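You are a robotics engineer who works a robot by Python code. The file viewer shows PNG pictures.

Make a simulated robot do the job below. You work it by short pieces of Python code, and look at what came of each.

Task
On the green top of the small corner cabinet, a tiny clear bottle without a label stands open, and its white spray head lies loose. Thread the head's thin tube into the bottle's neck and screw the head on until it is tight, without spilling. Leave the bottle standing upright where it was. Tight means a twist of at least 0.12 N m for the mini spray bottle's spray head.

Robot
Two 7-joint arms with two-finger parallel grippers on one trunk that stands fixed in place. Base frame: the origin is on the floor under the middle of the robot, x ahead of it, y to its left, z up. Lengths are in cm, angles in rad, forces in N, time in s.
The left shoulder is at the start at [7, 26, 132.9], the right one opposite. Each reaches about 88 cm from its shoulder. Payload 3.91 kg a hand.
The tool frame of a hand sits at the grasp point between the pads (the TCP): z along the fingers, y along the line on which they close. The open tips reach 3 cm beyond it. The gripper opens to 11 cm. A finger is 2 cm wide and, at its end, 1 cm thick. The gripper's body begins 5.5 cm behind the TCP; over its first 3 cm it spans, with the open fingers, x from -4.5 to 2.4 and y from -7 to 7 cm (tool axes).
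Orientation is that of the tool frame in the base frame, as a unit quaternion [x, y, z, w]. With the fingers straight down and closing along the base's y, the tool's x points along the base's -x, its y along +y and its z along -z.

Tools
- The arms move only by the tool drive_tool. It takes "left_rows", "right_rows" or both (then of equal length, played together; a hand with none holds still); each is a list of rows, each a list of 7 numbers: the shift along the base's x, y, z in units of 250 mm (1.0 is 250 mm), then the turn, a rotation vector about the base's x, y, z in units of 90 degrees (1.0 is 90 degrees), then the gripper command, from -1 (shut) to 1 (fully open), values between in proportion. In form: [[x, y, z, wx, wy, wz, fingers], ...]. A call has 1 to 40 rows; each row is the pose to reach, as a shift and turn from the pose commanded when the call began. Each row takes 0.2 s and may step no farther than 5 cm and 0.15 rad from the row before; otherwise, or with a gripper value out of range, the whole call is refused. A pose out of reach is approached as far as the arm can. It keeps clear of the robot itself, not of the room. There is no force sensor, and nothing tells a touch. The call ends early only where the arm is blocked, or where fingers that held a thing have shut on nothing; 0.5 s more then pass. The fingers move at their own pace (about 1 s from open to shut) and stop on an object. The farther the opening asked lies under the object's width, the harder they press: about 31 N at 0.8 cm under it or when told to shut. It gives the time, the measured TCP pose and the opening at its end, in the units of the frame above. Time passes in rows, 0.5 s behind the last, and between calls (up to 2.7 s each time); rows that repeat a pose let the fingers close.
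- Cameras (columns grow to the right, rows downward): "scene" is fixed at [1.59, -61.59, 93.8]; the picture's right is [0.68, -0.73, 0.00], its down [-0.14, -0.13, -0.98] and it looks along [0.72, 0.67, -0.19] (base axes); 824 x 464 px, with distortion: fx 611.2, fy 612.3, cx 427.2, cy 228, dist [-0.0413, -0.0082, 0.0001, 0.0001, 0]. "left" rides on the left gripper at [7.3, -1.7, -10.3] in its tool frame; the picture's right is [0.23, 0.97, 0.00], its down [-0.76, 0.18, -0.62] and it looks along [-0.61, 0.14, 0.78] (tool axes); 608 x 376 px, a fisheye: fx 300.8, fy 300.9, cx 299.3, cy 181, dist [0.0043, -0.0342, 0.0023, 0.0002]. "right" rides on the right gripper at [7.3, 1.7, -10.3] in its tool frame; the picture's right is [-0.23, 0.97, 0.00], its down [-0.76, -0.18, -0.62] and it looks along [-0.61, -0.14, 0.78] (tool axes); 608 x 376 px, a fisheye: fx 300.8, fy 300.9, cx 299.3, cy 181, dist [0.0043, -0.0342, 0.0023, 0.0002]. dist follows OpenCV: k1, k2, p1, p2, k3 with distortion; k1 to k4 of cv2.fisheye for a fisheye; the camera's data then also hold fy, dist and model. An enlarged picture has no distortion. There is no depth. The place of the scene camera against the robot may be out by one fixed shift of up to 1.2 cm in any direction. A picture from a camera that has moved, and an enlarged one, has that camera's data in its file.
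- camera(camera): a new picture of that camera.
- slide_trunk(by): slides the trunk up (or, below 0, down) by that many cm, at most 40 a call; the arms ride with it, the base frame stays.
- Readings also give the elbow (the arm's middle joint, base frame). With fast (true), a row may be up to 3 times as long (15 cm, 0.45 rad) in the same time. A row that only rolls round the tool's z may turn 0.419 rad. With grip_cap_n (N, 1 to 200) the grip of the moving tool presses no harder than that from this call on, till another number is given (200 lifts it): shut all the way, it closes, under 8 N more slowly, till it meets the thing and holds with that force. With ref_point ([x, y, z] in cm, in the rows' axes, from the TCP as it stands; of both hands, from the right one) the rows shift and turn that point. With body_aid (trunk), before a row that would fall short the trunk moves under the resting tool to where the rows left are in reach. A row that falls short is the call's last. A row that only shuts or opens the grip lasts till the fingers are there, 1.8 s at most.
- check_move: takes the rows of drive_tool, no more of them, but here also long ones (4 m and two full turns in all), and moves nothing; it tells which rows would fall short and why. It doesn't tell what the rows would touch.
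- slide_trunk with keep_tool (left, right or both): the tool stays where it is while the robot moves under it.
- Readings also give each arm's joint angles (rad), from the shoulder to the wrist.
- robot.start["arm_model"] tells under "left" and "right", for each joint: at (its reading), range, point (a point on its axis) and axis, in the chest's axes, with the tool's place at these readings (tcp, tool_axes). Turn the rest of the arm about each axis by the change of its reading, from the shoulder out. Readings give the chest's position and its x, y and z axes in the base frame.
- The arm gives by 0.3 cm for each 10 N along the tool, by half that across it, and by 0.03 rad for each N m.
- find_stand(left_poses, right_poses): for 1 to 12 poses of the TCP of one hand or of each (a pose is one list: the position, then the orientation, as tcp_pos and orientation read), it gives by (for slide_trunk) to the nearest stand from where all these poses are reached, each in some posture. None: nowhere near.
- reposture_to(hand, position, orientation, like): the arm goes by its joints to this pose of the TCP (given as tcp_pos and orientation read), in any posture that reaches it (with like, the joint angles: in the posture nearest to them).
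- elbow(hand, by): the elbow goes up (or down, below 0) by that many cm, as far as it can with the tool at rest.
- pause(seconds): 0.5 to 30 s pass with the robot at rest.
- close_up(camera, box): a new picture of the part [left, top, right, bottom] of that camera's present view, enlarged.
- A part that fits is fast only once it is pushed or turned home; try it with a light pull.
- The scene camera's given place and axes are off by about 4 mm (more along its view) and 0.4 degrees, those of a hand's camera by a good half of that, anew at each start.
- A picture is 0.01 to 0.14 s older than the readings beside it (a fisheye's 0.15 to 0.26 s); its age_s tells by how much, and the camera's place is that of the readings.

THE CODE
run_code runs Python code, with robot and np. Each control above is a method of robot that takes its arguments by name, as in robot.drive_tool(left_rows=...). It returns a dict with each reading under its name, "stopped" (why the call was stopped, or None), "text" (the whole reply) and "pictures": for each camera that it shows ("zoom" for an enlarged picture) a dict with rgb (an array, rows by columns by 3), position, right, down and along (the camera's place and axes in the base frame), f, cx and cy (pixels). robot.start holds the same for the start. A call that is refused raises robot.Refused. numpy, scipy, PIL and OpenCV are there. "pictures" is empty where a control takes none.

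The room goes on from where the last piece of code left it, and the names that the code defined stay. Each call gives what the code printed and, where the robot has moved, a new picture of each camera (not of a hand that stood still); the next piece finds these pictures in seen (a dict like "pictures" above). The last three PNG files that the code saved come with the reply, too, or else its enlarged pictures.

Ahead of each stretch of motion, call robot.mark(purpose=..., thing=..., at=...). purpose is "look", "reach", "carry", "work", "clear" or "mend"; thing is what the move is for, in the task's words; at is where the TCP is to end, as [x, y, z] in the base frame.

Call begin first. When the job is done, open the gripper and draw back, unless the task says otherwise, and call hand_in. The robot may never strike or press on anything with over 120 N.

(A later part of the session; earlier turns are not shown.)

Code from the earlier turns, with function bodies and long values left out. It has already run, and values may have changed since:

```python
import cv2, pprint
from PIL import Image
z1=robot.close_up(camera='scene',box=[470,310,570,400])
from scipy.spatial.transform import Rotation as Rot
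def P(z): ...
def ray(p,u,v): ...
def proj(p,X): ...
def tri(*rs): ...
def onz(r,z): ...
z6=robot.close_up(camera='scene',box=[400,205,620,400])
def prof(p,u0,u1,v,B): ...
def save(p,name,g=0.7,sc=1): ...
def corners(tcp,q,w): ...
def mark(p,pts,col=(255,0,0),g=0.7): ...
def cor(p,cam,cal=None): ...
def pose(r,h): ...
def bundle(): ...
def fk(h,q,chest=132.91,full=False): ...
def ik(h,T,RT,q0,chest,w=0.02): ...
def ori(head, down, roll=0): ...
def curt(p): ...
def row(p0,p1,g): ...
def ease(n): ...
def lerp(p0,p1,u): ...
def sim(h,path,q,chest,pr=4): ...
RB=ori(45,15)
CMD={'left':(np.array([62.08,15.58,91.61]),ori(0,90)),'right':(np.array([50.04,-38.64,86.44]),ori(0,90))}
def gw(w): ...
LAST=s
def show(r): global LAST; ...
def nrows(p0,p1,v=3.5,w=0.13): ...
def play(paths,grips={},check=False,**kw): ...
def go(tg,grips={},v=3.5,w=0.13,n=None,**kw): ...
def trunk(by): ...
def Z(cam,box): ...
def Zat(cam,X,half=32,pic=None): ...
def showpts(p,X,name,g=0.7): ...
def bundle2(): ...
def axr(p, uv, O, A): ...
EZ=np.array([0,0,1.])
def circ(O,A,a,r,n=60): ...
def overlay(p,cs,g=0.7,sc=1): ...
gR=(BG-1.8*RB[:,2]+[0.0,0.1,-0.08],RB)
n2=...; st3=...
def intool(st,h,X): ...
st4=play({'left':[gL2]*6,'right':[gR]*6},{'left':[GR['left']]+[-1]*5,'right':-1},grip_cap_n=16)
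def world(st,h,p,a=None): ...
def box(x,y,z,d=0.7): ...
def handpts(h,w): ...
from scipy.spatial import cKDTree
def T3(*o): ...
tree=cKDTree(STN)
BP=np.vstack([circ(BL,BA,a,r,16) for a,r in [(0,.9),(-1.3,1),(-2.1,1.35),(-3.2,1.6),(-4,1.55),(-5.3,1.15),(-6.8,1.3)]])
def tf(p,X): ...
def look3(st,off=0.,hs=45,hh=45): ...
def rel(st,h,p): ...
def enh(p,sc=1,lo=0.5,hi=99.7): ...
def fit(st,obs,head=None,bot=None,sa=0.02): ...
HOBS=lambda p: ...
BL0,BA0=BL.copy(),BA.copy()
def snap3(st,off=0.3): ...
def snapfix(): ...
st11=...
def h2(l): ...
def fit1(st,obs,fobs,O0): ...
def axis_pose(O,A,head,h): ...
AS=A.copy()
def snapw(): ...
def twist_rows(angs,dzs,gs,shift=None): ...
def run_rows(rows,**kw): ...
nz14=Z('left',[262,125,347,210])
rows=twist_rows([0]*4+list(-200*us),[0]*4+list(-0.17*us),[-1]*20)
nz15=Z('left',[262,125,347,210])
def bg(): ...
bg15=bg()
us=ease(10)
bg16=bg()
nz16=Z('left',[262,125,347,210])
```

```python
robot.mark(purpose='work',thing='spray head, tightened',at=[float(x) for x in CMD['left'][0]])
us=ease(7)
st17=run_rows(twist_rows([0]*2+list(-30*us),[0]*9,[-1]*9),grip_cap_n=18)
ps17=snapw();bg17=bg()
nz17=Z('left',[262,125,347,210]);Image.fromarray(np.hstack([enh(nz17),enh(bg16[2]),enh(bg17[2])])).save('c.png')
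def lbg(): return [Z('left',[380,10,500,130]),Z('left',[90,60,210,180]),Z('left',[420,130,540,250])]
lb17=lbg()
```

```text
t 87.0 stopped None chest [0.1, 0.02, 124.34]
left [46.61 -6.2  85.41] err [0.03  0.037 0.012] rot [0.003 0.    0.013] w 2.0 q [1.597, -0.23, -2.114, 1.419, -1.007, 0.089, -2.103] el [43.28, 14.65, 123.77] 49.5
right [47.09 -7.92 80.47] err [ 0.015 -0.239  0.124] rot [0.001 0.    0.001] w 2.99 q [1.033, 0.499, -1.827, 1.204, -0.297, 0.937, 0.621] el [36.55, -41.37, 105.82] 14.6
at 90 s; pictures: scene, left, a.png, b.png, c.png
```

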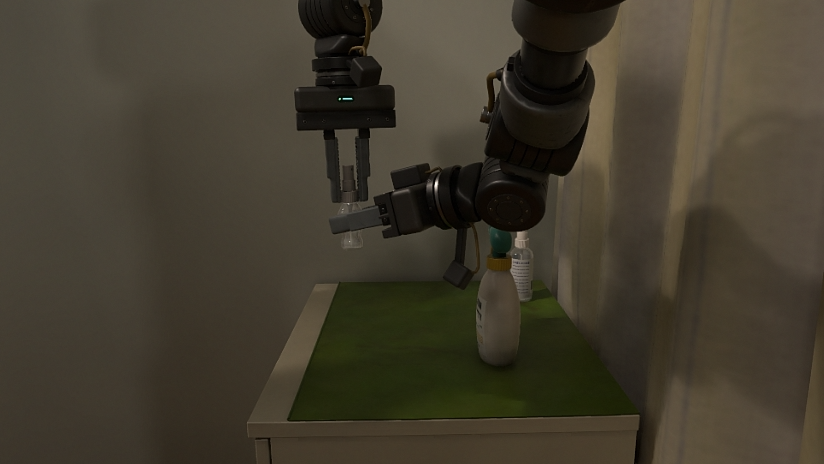

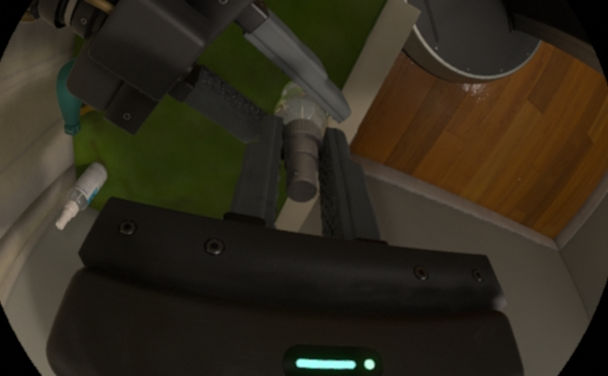

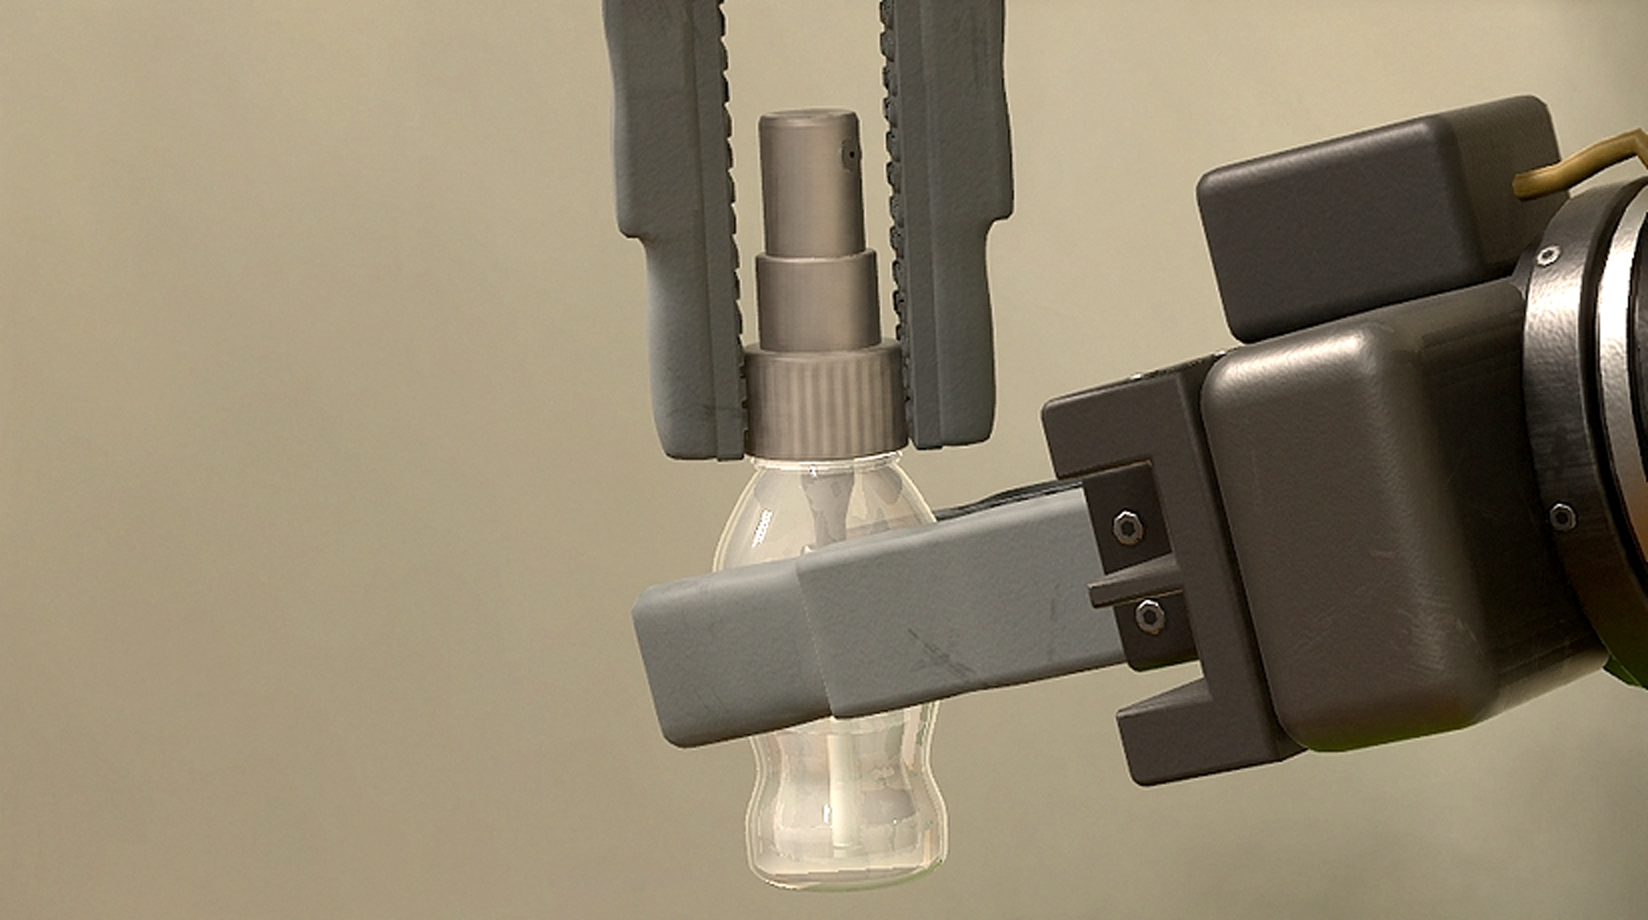

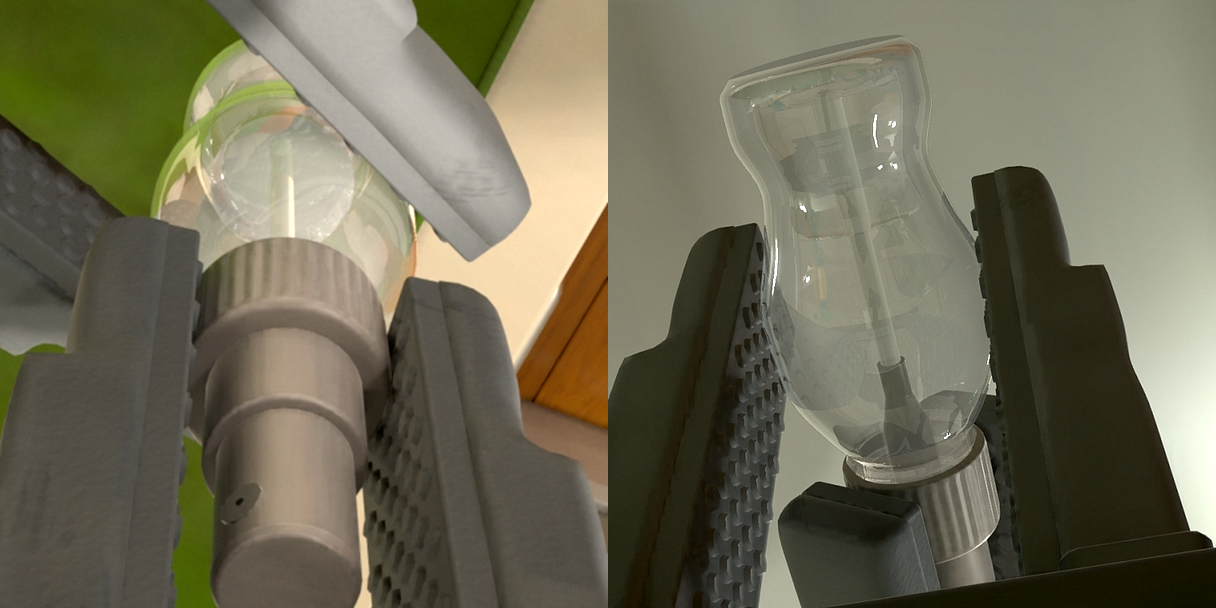

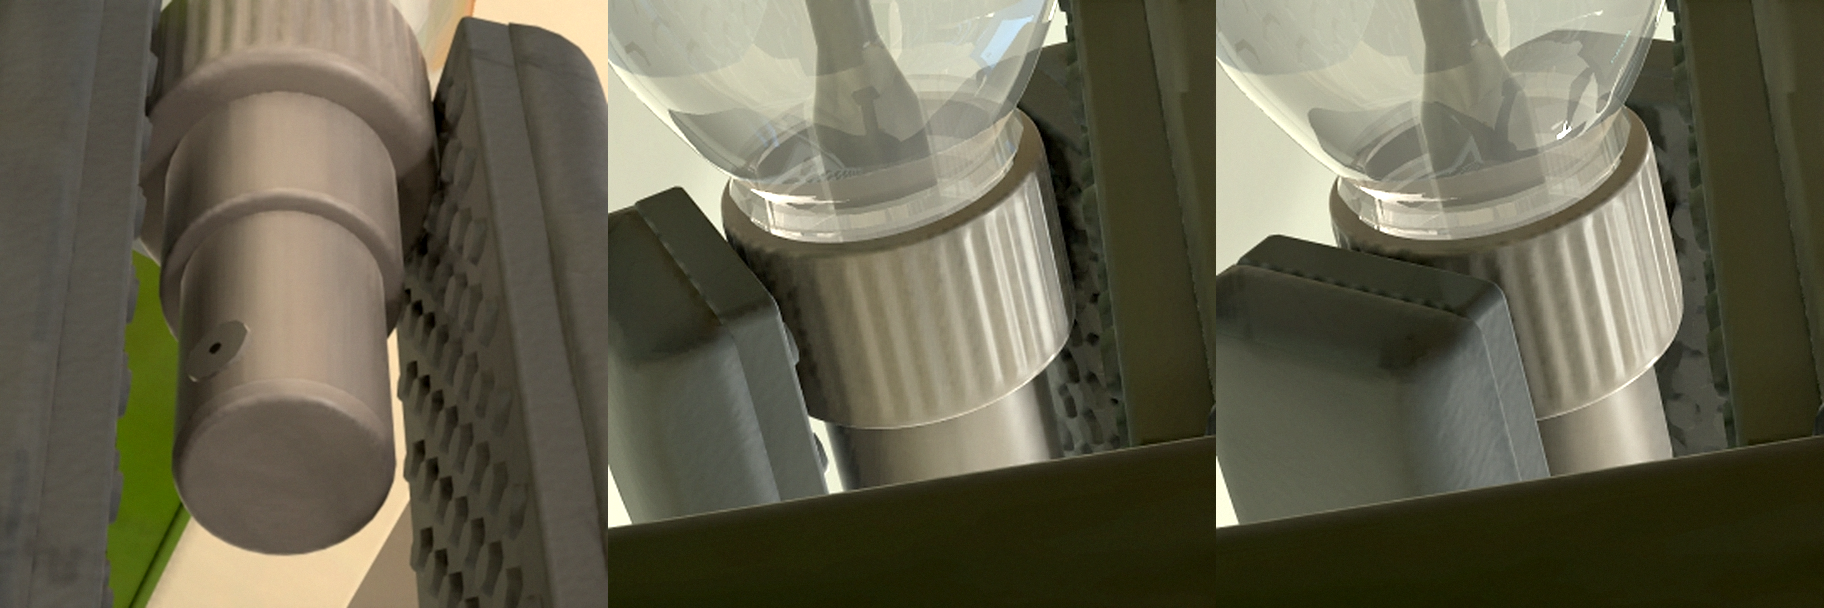

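```python
robot.mark(purpose='clear',thing='spray head',at=[float(x) for x in CMD['left'][0]])
st18=run_rows(twist_rows([0],[0],[gw(4.5)]))
lb18=lbg();ps18=snapw()
def camrot(pa,pb):
    A_=[];B_=[]
    for a,b in zip(pa,pb):
        ga,gb=[cv2.GaussianBlur(cv2.cvtColor(enh(p),cv2.COLOR_RGB2GRAY),(0,0),1.5) for p in (a,b)]
        f=cv2.goodFeaturesToTrack(ga,60,0.02,15)
        g,ok,e=cv2.calcOpticalFlowPyrLK(ga,gb,f,None,winSize=(51,51))
        d=(g-f)[:,0];med=np.median(d,0);print('flow',med,'f',a['f'])
        for u,v,k in zip(f[:,0],g[:,0],ok[:,0]):
            if k and np.linalg.norm(v-u-med)<2.5:
                for L,w in((A_,u),(B_,v)):
                    x=np.array([(w[0]-a['cx'])/a['f'],(w[1]-a['cy'])/a['f'],1]);L.append(x/np.linalg.norm(x))
    r=Rot.align_vectors(A_,B_)[0].as_rotvec();a=pa[0]
    return np.stack([a['right'],a['down'],a['along']],1)@r,len(A_)
rv,n=camrot(lb17,lb18);print('spring-back mrad',rv*1000,n,'=> N m',abs(rv[2])/0.03)
```

```text
t 91.2 stopped None chest [0.1, 0.03, 124.34]
left [46.61 -6.22 85.4 ] err [0.03  0.017 0.002] rot [0.006 0.002 0.004] w 4.51 q [1.597, -0.232, -2.115, 1.417, -1.005, 0.093, -2.112] el [42.94, 14.72, 123.89] 49.8
right [47.1  -7.79 80.45] err [ 0.025 -0.109  0.104] rot [0.003 0.001 0.005] w 2.98 q [1.033, 0.497, -1.827, 1.204, -0.298, 0.937, 0.621] el [36.29, -41.5, 105.84] 14.7
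flow [ 3.961 -5.184] f 914.0
flow [7.303 7.075] f 999.1
flow [ 5.254 -3.694] f 927.0
spring-back mrad [ 0.061  0.852 -8.964] 77 => N m 0.29878778879444523
at 92 s; pictures: scene, left, a.png, b.png
```

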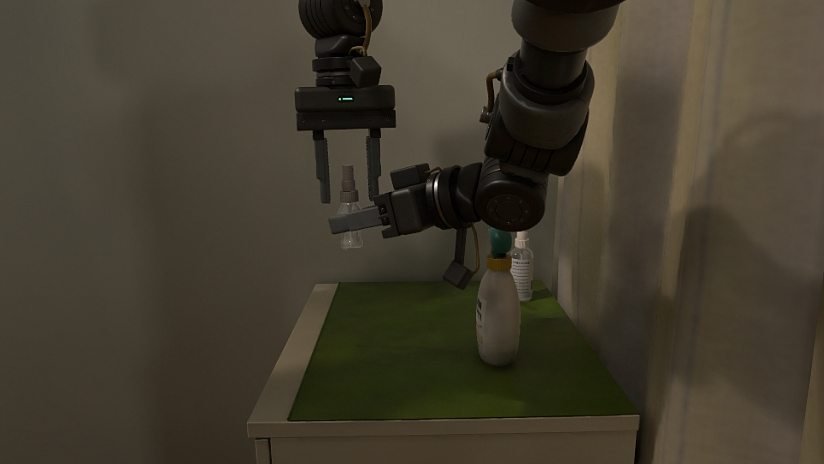

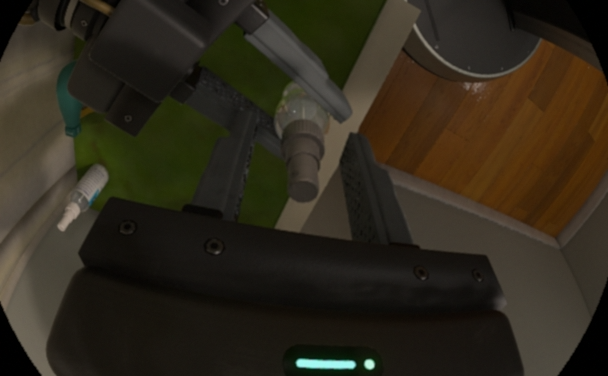

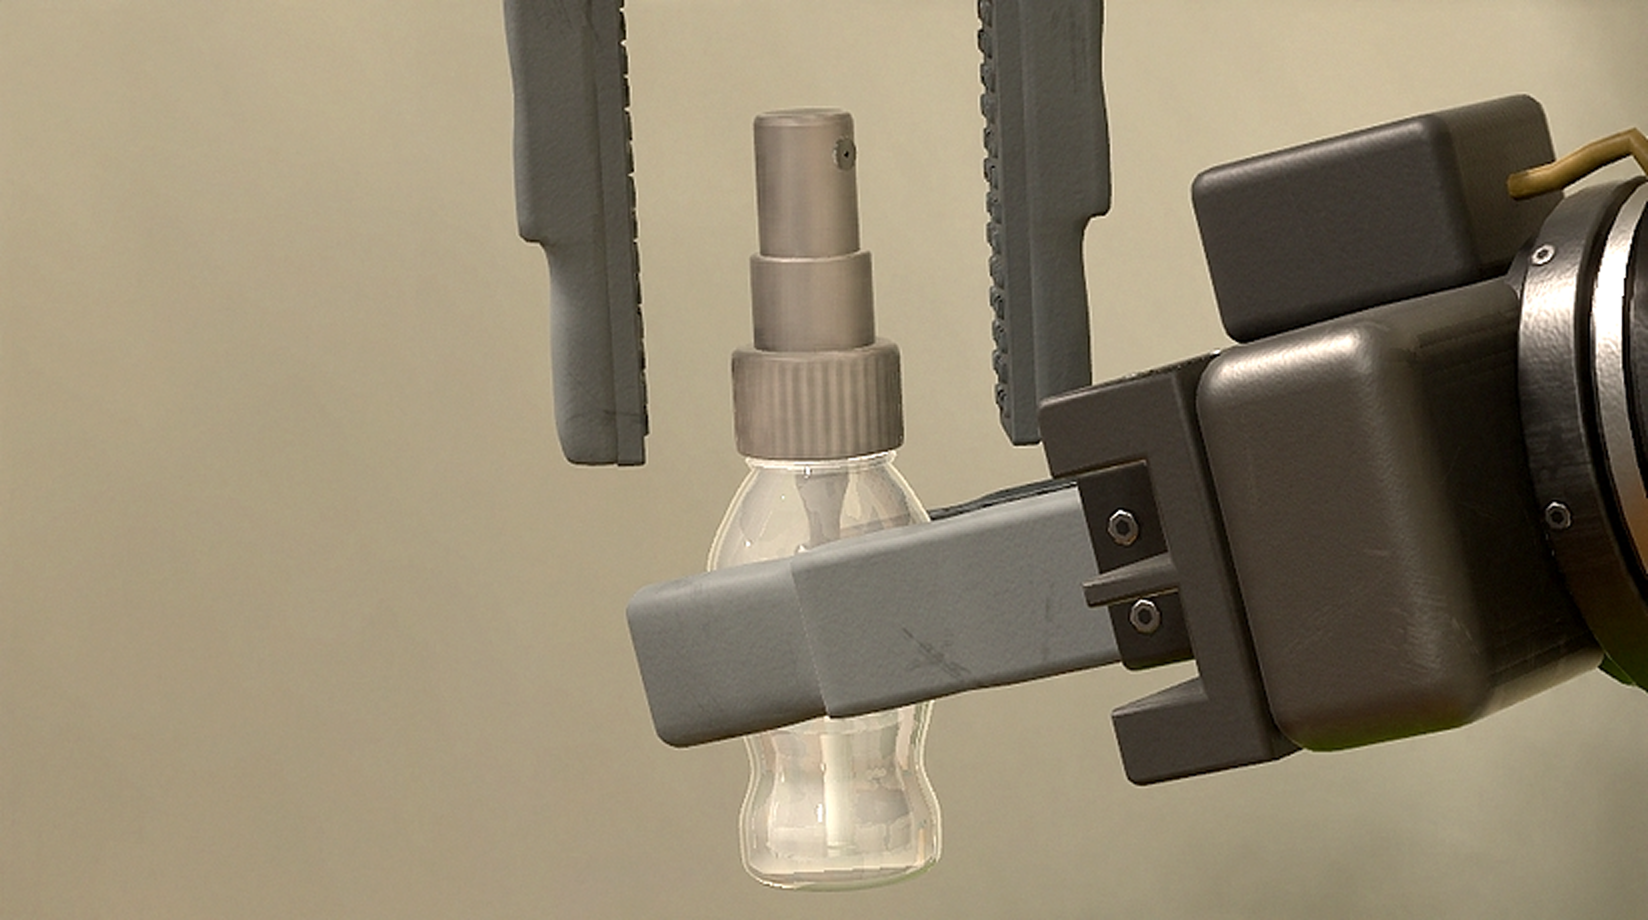

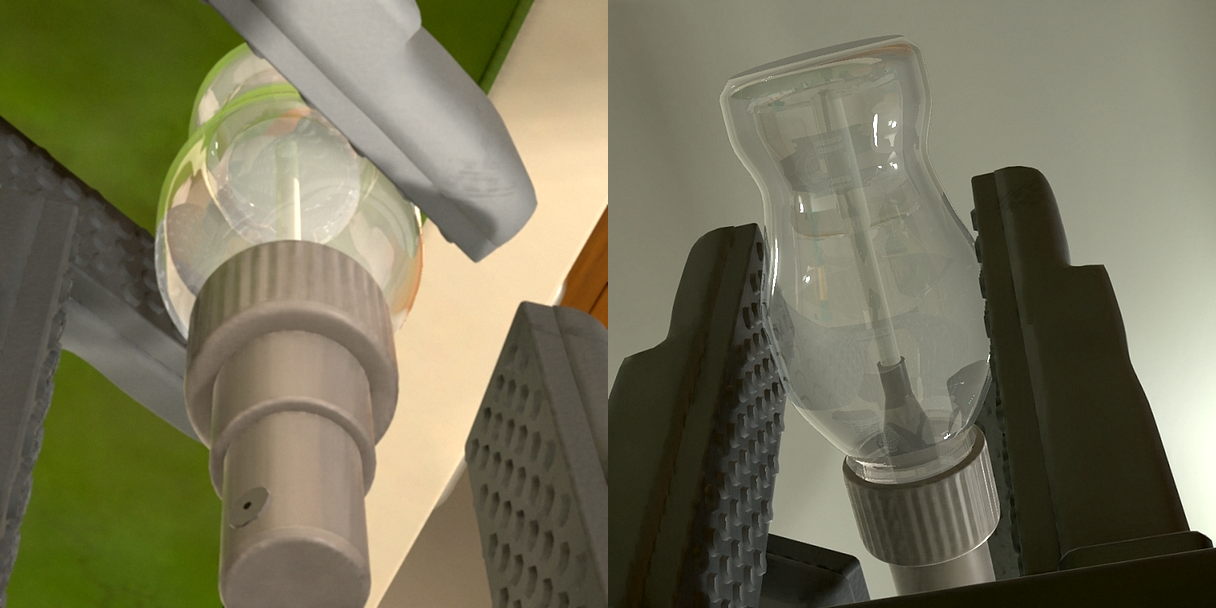

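```python
t,R=pose(st18,'right');BA1=np.array([-0.011,0.028,1.])@pose(st11,'right')[1];BA1/=np.linalg.norm(BA1)
belly0=BL0-3.2*BA0;belly1=belly0-0.185*BA0
Rfix=Rot.from_rotvec(np.cross(BA1,BA0)).as_matrix();print('fix deg',np.degrees(np.cross(BA1,BA0)))
RP=RB@Rfix;putR=(gR[0]+RB@belly0-RP@belly1,RP);print(putR[0],gR[0],RP@BA1)
hR2=np.vstack([handpts('right',3.0),BP]+[circ(BL0,BA0,a,1.1,12) for a in (0,1.5,3.3)])
n0=7;n=20;us=ease(n);s0=CMD['right']
pr=[s0]*n0
for i,u in enumerate(us):
    uh=min(1,u/0.85);uh=1-(1-uh)**1.6;p=lerp(s0,putR,uh);z=s0[0][2]+(putR[0][2]+1.2-s0[0][2])*u**2.2
    bow=np.array([-0.7,-0.7,0])*2.5*np.sin(np.pi*uh)
    pr.append((np.r_[p[0][:2],z]+bow,p[1]))
l0=CMD['left'];N=len(pr);pl=[]
uz=np.r_[ease(10),np.ones(N-10)];uy=np.r_[np.zeros(6),ease(11),np.ones(N-17)]
pl=[(l0[0]+AS*10*a+np.array([3,12,0])*b,l0[1]) for a,b in zip(uz,uy)]
def tabclear(X):
    d=-((X[:,:2]-[62.2,-36.7])@np.array([0.70,0.714]));h=X[:,2]-59.6
    return np.where((d>0)&(h>0),np.hypot(d,h),np.maximum(d,h)).min()
o=[(tree.query(tf(a,hR2))[0].min(),tabclear(tf(a,handpts('right',3))),cKDTree(tf(a,hR2)).query(tf(b,handpts('left',4.5)))[0].min()) for a,b in zip(pr,pl)]
print(np.array(o).T.round(1))
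print(max(Rot.from_matrix(b[1]@a[1].T).magnitude() for a,b in zip(pr,pr[1:])),max(np.linalg.norm(b[0]-a[0]) for a,b in zip(pr,pr[1:])))
sim('right',pr+[putR],np.array(LAST['right_joint angles']),124.3,4);sim('left',pl,np.array(LAST['left_joint angles']),124.3,9)
play({'left':pl+[pl[-1]],'right':pr+[(putR[0]-[0,0,0.4],RP)]},check=True)
```

```text
fix deg [ 0.03  -1.774 -0.123]
[ 57.364 -23.107  63.603] [ 57.381 -23.093  63.473] [0.    0.002 1.   ]
[[ 3.9  3.9  3.9  3.9  3.9  3.9  3.9  3.9  4.1  4.3  4.5  5.7  7.   5.6
   4.3  3.2  2.8  2.2  2.1  1.9  1.7  1.6  1.6  1.5  1.5  1.6  1.5]
 [13.4 13.4 13.4 13.4 13.4 13.4 13.4 13.4 13.3 13.2 13.1 12.9 12.7 12.5
  12.1 11.6 10.9 10.1  9.1  8.1  7.   5.9  4.9  4.5  4.1  3.9  3.5]
 [ 0.8  1.   1.   1.   1.5  2.7  4.1  5.2  6.   7.2  9.2 11.8 14.6 17.3
  19.8 21.8 23.2 24.4 25.6 26.7 27.9 29.  29.9 31.  32.  32.6 32.8]]
0.11136742519415865 2.093755376779154
right 3 [ 1.03   0.495 -1.826  1.201 -0.297  0.935  0.621] 0.0 el [ 36.339 -41.34  105.767] curt [14.791 13.502 14.648]
right 7 [ 1.021  0.511 -1.815  1.213 -0.29   0.921  0.627] 0.0 el [ 35.996 -41.879 105.681] curt [14.653 13.335 14.484]
right 11 [ 0.843  0.732 -1.623  1.37  -0.115  0.699  0.734] 0.0 el [ 29.441 -48.987 104.107] curt [14.261 12.    12.568]
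right 15 [ 0.657  0.785 -1.463  1.364  0.098  0.516  0.833] 0.0 el [ 24.923 -50.56  101.594] curt [16.344 13.015 12.308]
right 19 [ 0.538  0.695 -1.357  1.202  0.243  0.437  0.881] 0.0 el [ 23.441 -47.891  98.022] curt [19.279 14.653 12.665]
right 23 [ 0.482  0.514 -1.295  0.847  0.306  0.581  0.891] 0.0 el [ 23.693 -42.009  94.215] curt [23.259 16.15  12.827]
right 27 [ 0.489  0.316 -1.207  0.42   0.268  0.838  0.845] 0.0 el [ 25.264 -35.     92.276] curt [27.104 17.153 12.827]
left 8 [ 1.789 -0.122 -1.993  1.609 -1.089  0.184 -2.052] 0.0 el [ 43.583  18.639 131.141] curt [52.075 35.759 34.387]
left 17 [ 1.816  0.114 -2.048  1.749 -1.062  0.149 -2.167] 0.0 el [ 44.097  27.617 132.121] curt [58.058 40.641 39.564]
left 26 [ 1.816  0.114 -2.048  1.749 -1.062  0.149 -2.167] 0.0 el [ 44.097  27.617 132.121] curt [58.058 40.641 39.564]
every row is in reach
at 95 s; pictures: scene
```

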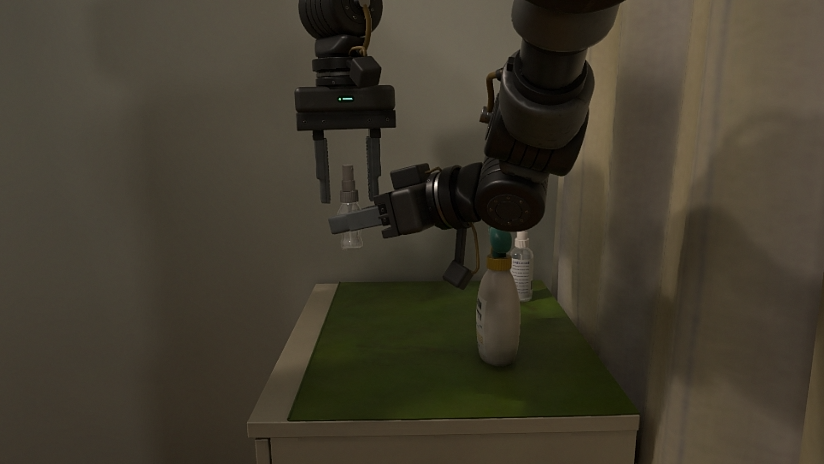

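```python
robot.mark(purpose='carry',thing='tiny clear bottle, back to where it stood',at=[float(x) for x in putR[0]])
st19=play({'left':pl,'right':pr})
e19=Z('right',[205,60,395,250])
Image.fromarray(np.hstack([enh(n2),enh(e19)])).save('a.png')
t,R=pose(st19,'right');print('belly now',t+R@belly1,'was',world(st4,'right',belly0),'axis',R@BA1)
```

```text
t 100.8 stopped None chest [0.09, 0.03, 124.34]
left [49.39  5.98 95.38] err [-0.066 -0.062 -0.013] rot [0.006 0.002 0.004] w 4.51 q [1.81, 0.115, -2.039, 1.747, -1.075, 0.147, -2.166] el [44.48, 27.37, 131.81] 57.6
right [ 57.41 -23.12  64.86] err [ 0.046 -0.013  0.057] rot [-0.001  0.001 -0.003] w 2.98 q [0.469, 0.405, -1.213, 0.621, 0.251, 0.723, 0.833] el [24.59, -38.3, 92.7] 25.2
belly now [ 58.666 -21.842  64.182] was [ 58.61  -21.964  63.087] axis [0.001 0.003 1.   ]
at 101 s; pictures: scene, right, left, a.png
```

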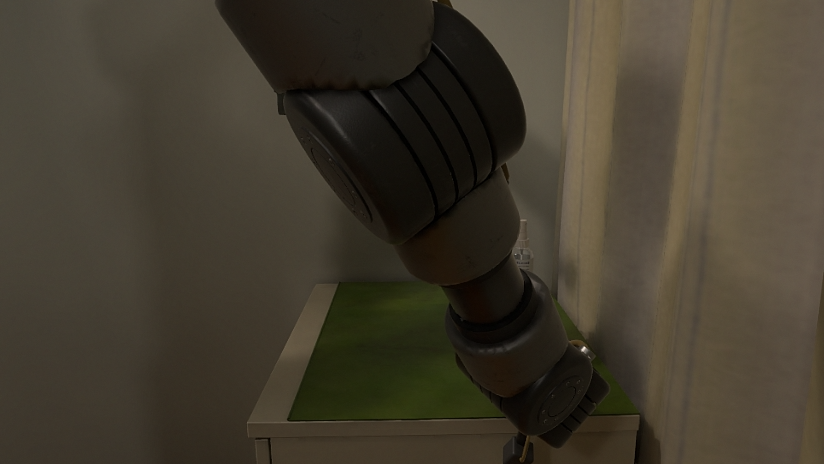

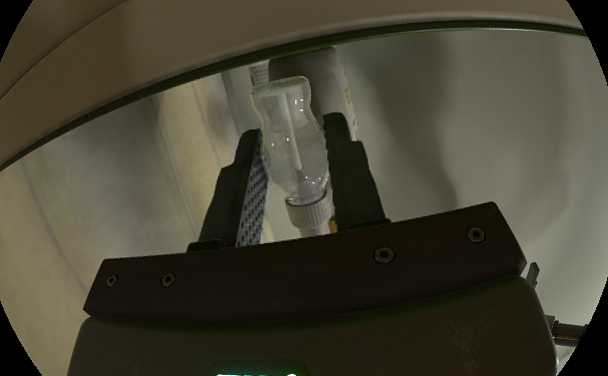

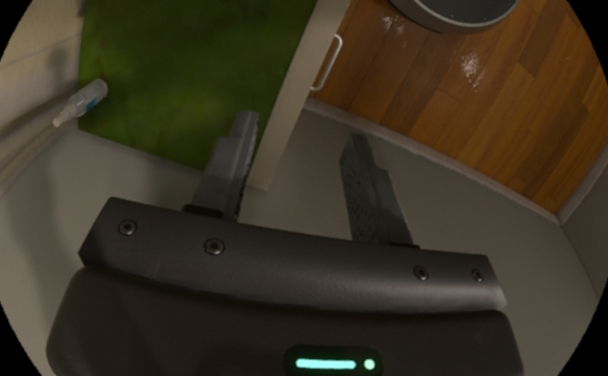

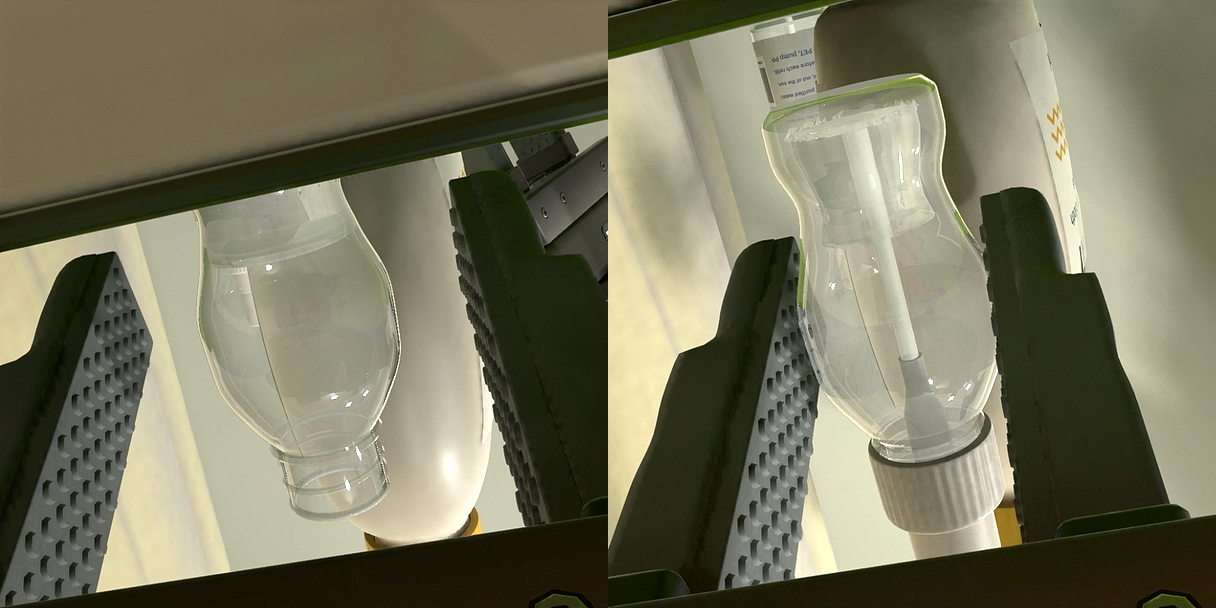

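```python
def edgez(p,uv):
    o,d=ray(cor(p,'right'),*uv);nn=np.array([0.70,0.714,0]);X=o+d*((np.array([62.2,-36.7,0])-o)@nn)/(d@nn);return X[2]-o[2]
cpos=np.array([7.4,1.9,-10.15])
def belly_h(st,p,uv,b): return (pose(st,'right')[1]@(b-cpos))[2]-edgez(p,uv)
hA=belly_h(st3,n2,(130,222),belly0);hB=belly_h(st19,e19,(130,28),belly1);print(hA,hB,hB-hA)
drop=float(np.clip(0.5*(hB-hA)+0.5*1.095,0.9,1.4))+0.15;print('drop',drop)
p0=CMD['right'][0]
path=[(p0+np.array([-0.04,-0.08,0])*min(1,2*u)-EZ*drop*u,RP) for u in (0.2,0.45,0.68,0.84,0.94,1)]
robot.mark(purpose='carry',thing='tiny clear bottle, back to where it stood',at=[float(x) for x in path[-1][0]])
st20=play({'right':path})
e20=Z('right',[205,60,395,250])
Image.fromarray(np.hstack([enh(n2),enh(e20)])).save('a.png')
t,R=pose(st20,'right');print('belly now',t+R@belly1,'axis',R@BA1)
```

```text
3.0959326661279274 4.183820932401951 1.0878882662740237
drop 1.2414441331370116
t 102.5 stopped None chest [0.1, 0.04, 124.34]
left [49.39  5.99 95.38] err [-0.066 -0.052 -0.013] rot [0.006 0.002 0.004] w 4.51 q [1.81, 0.115, -2.039, 1.747, -1.075, 0.147, -2.166] el [44.48, 27.37, 131.81] 57.6
right [ 57.47 -23.3   63.82] err [ 0.146 -0.113  0.258] rot [ 0.     0.002 -0.004] w 2.98 q [0.482, 0.339, -1.187, 0.469, 0.237, 0.813, 0.817] el [24.9, -35.88, 92.67] 26.7
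belly now [ 58.727 -22.023  63.143] axis [0.002 0.002 1.   ]
at 103 s; pictures: scene, right, a.png
```

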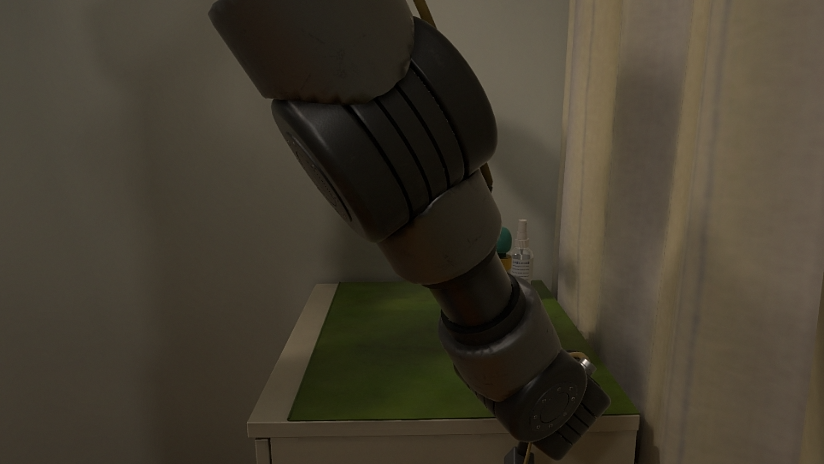

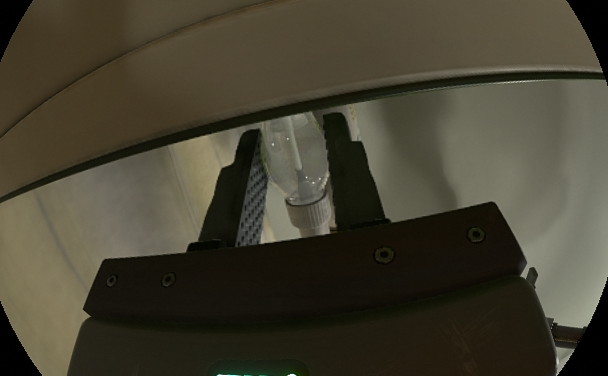

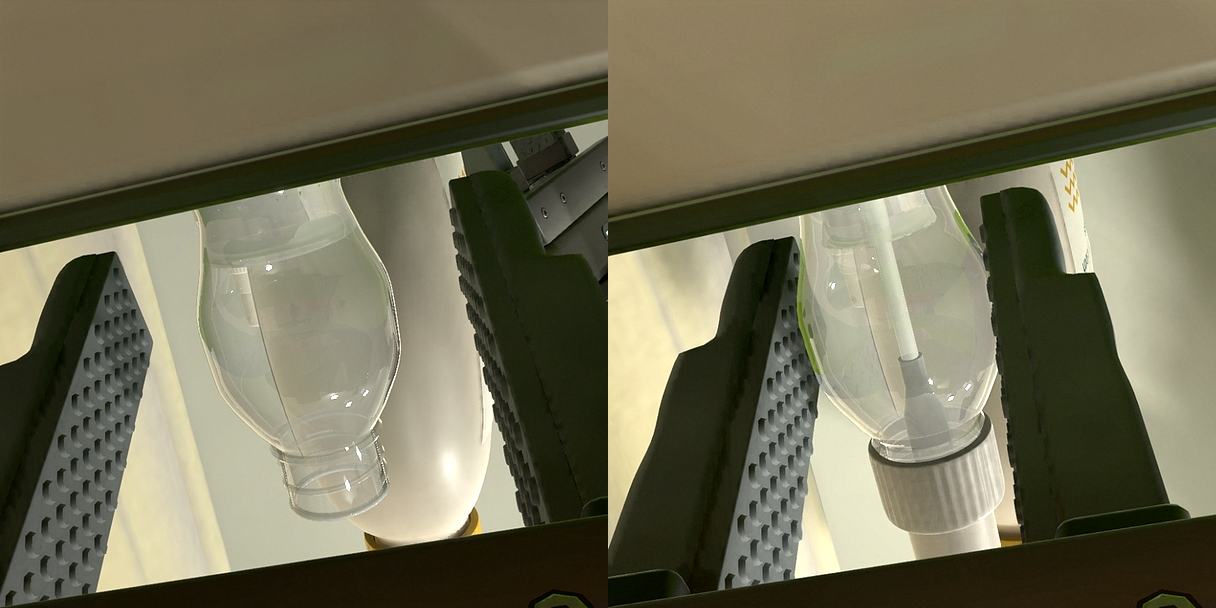

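```python
dh=belly_h(st20,e20,(130,227),belly1)-hA;print('height vs start',dh)
if abs(dh)<0.15:
    p0=CMD['right'][0];N=17
    ub=np.r_[ease(9),np.ones(N-9)];uu=np.r_[np.zeros(4),ease(N-4)]
    path=[CMD['right']]*3+[(p0-RP[:,2]*9*a+EZ*24*b,RP) for a,b in zip(ub,uu)]
    if play({'right':path},{'right':gw(5.5)},check=True):
        robot.mark(purpose='clear',thing='tiny clear bottle',at=[float(x) for x in path[-1][0]])
        st21=play({'right':path},{'right':gw(5.5)})
        fa=Z('scene',[400,205,620,400]);fb=Z('scene',[470,295,570,395])
        Image.fromarray(np.vstack([enh(P(z6)),enh(fa)])).save('a.png');Image.fromarray(enh(fb,2)).save('b.png')
```

```text
height vs start 0.019757189573881284
every row is in reach
t 110.2 stopped None chest [0.09, 0.04, 124.29]
left [49.43  6.11 95.22] err [-0.026  0.068 -0.173] rot [0.006 0.002 0.004] w 4.51 q [1.81, 0.115, -2.039, 1.745, -1.075, 0.148, -2.168] el [44.48, 27.37, 131.81] 57.6
right [ 51.12 -29.48  89.68] err [-0.006 -0.101  0.059] rot [-0.001  0.001 -0.005] w 5.5 q [0.515, 1.154, -1.251, 1.864, 0.223, 0.133, 0.972] el [16.8, -59.5, 109.06] 15.8
at 111 s; pictures: scene, right, a.png, b.png
```

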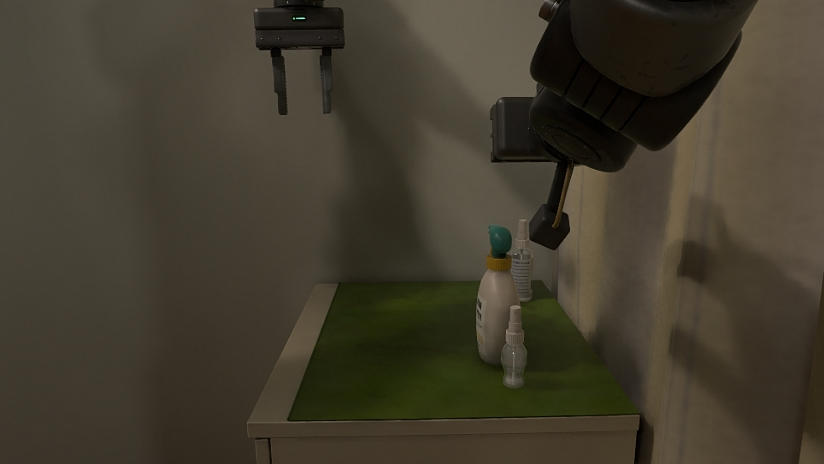

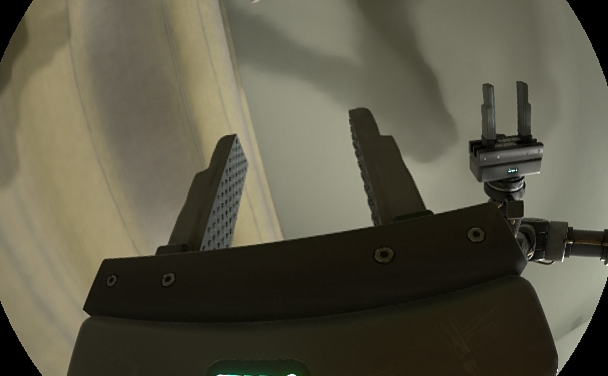

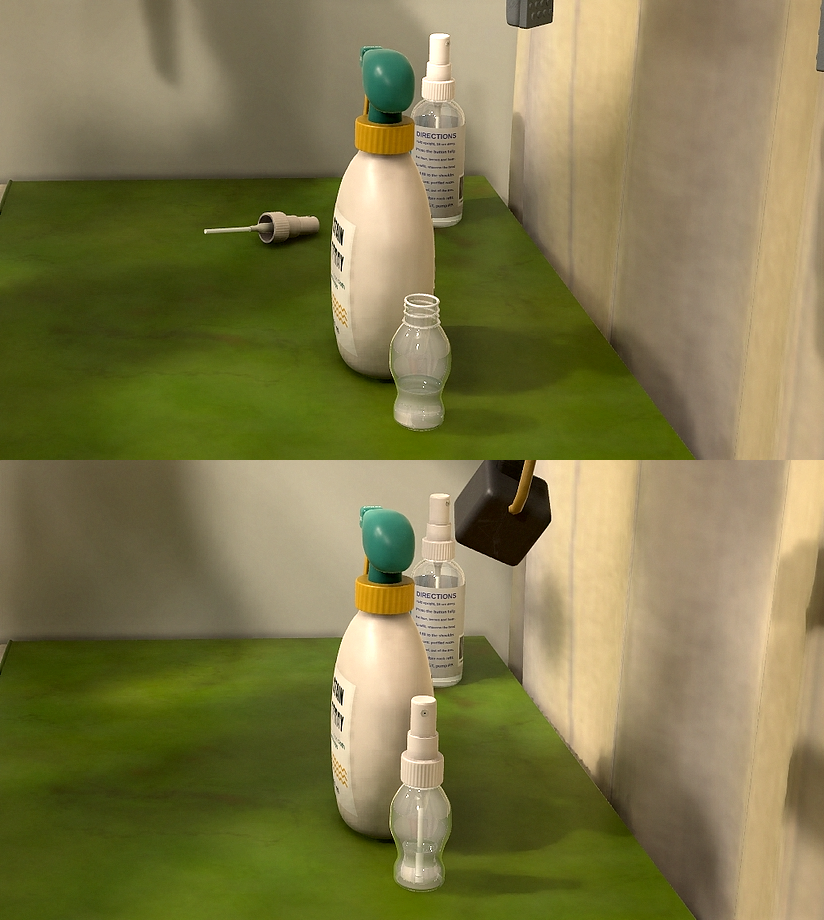

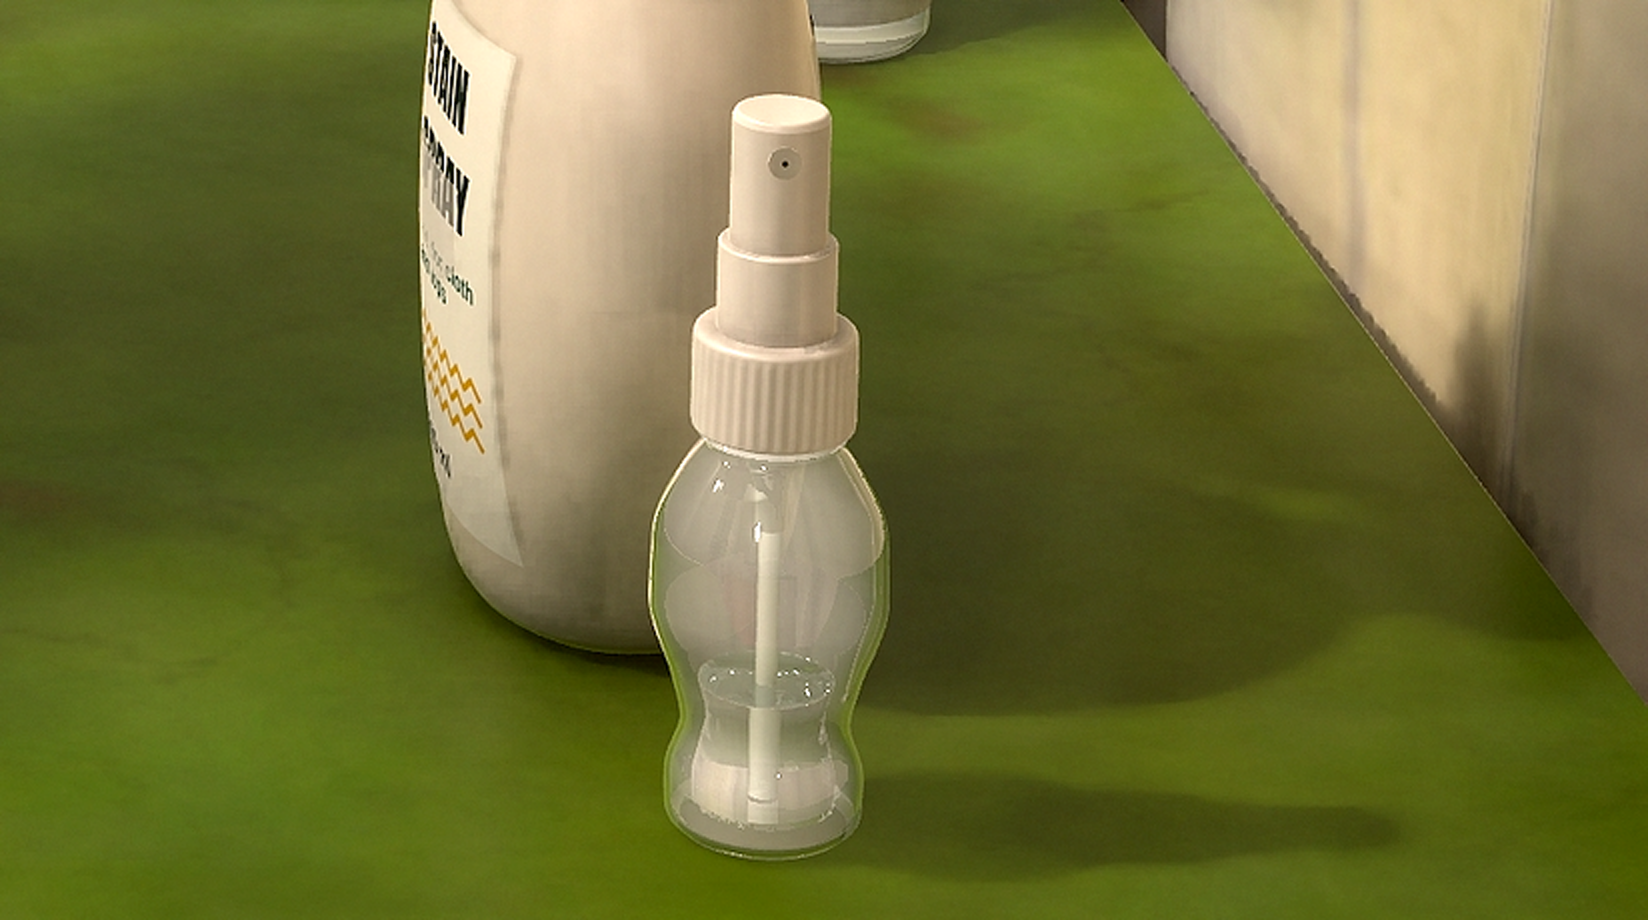

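```python
fc=Z('scene',[270,270,650,430]);Image.fromarray(enh(fc,2)).save('a.png')
print('base before',onz(ray(cor(P(z1),'scene'),377,399),59.6),'after',onz(ray(cor(fb,'scene'),*h2([(765,860)])[0]),59.6))
```

```text
base before [ 57.569 -22.685  59.6  ] after [ 57.523 -22.775  59.6  ]
at 113 s; pictures: a.png
```

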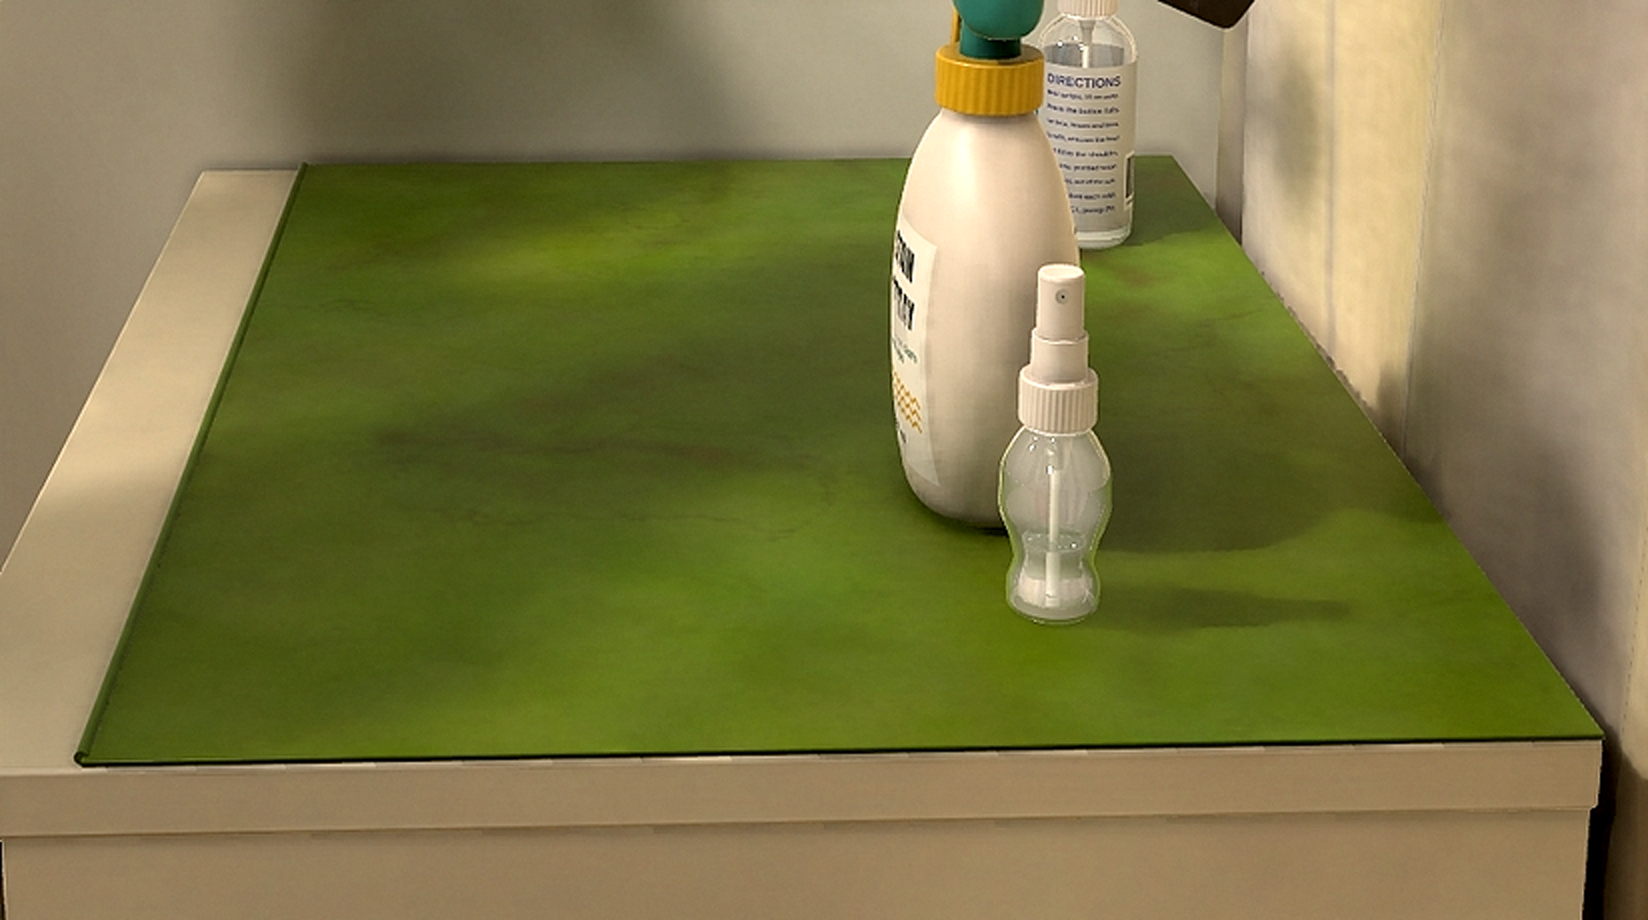

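Request:
hand_in()

```text
Handed in.
```

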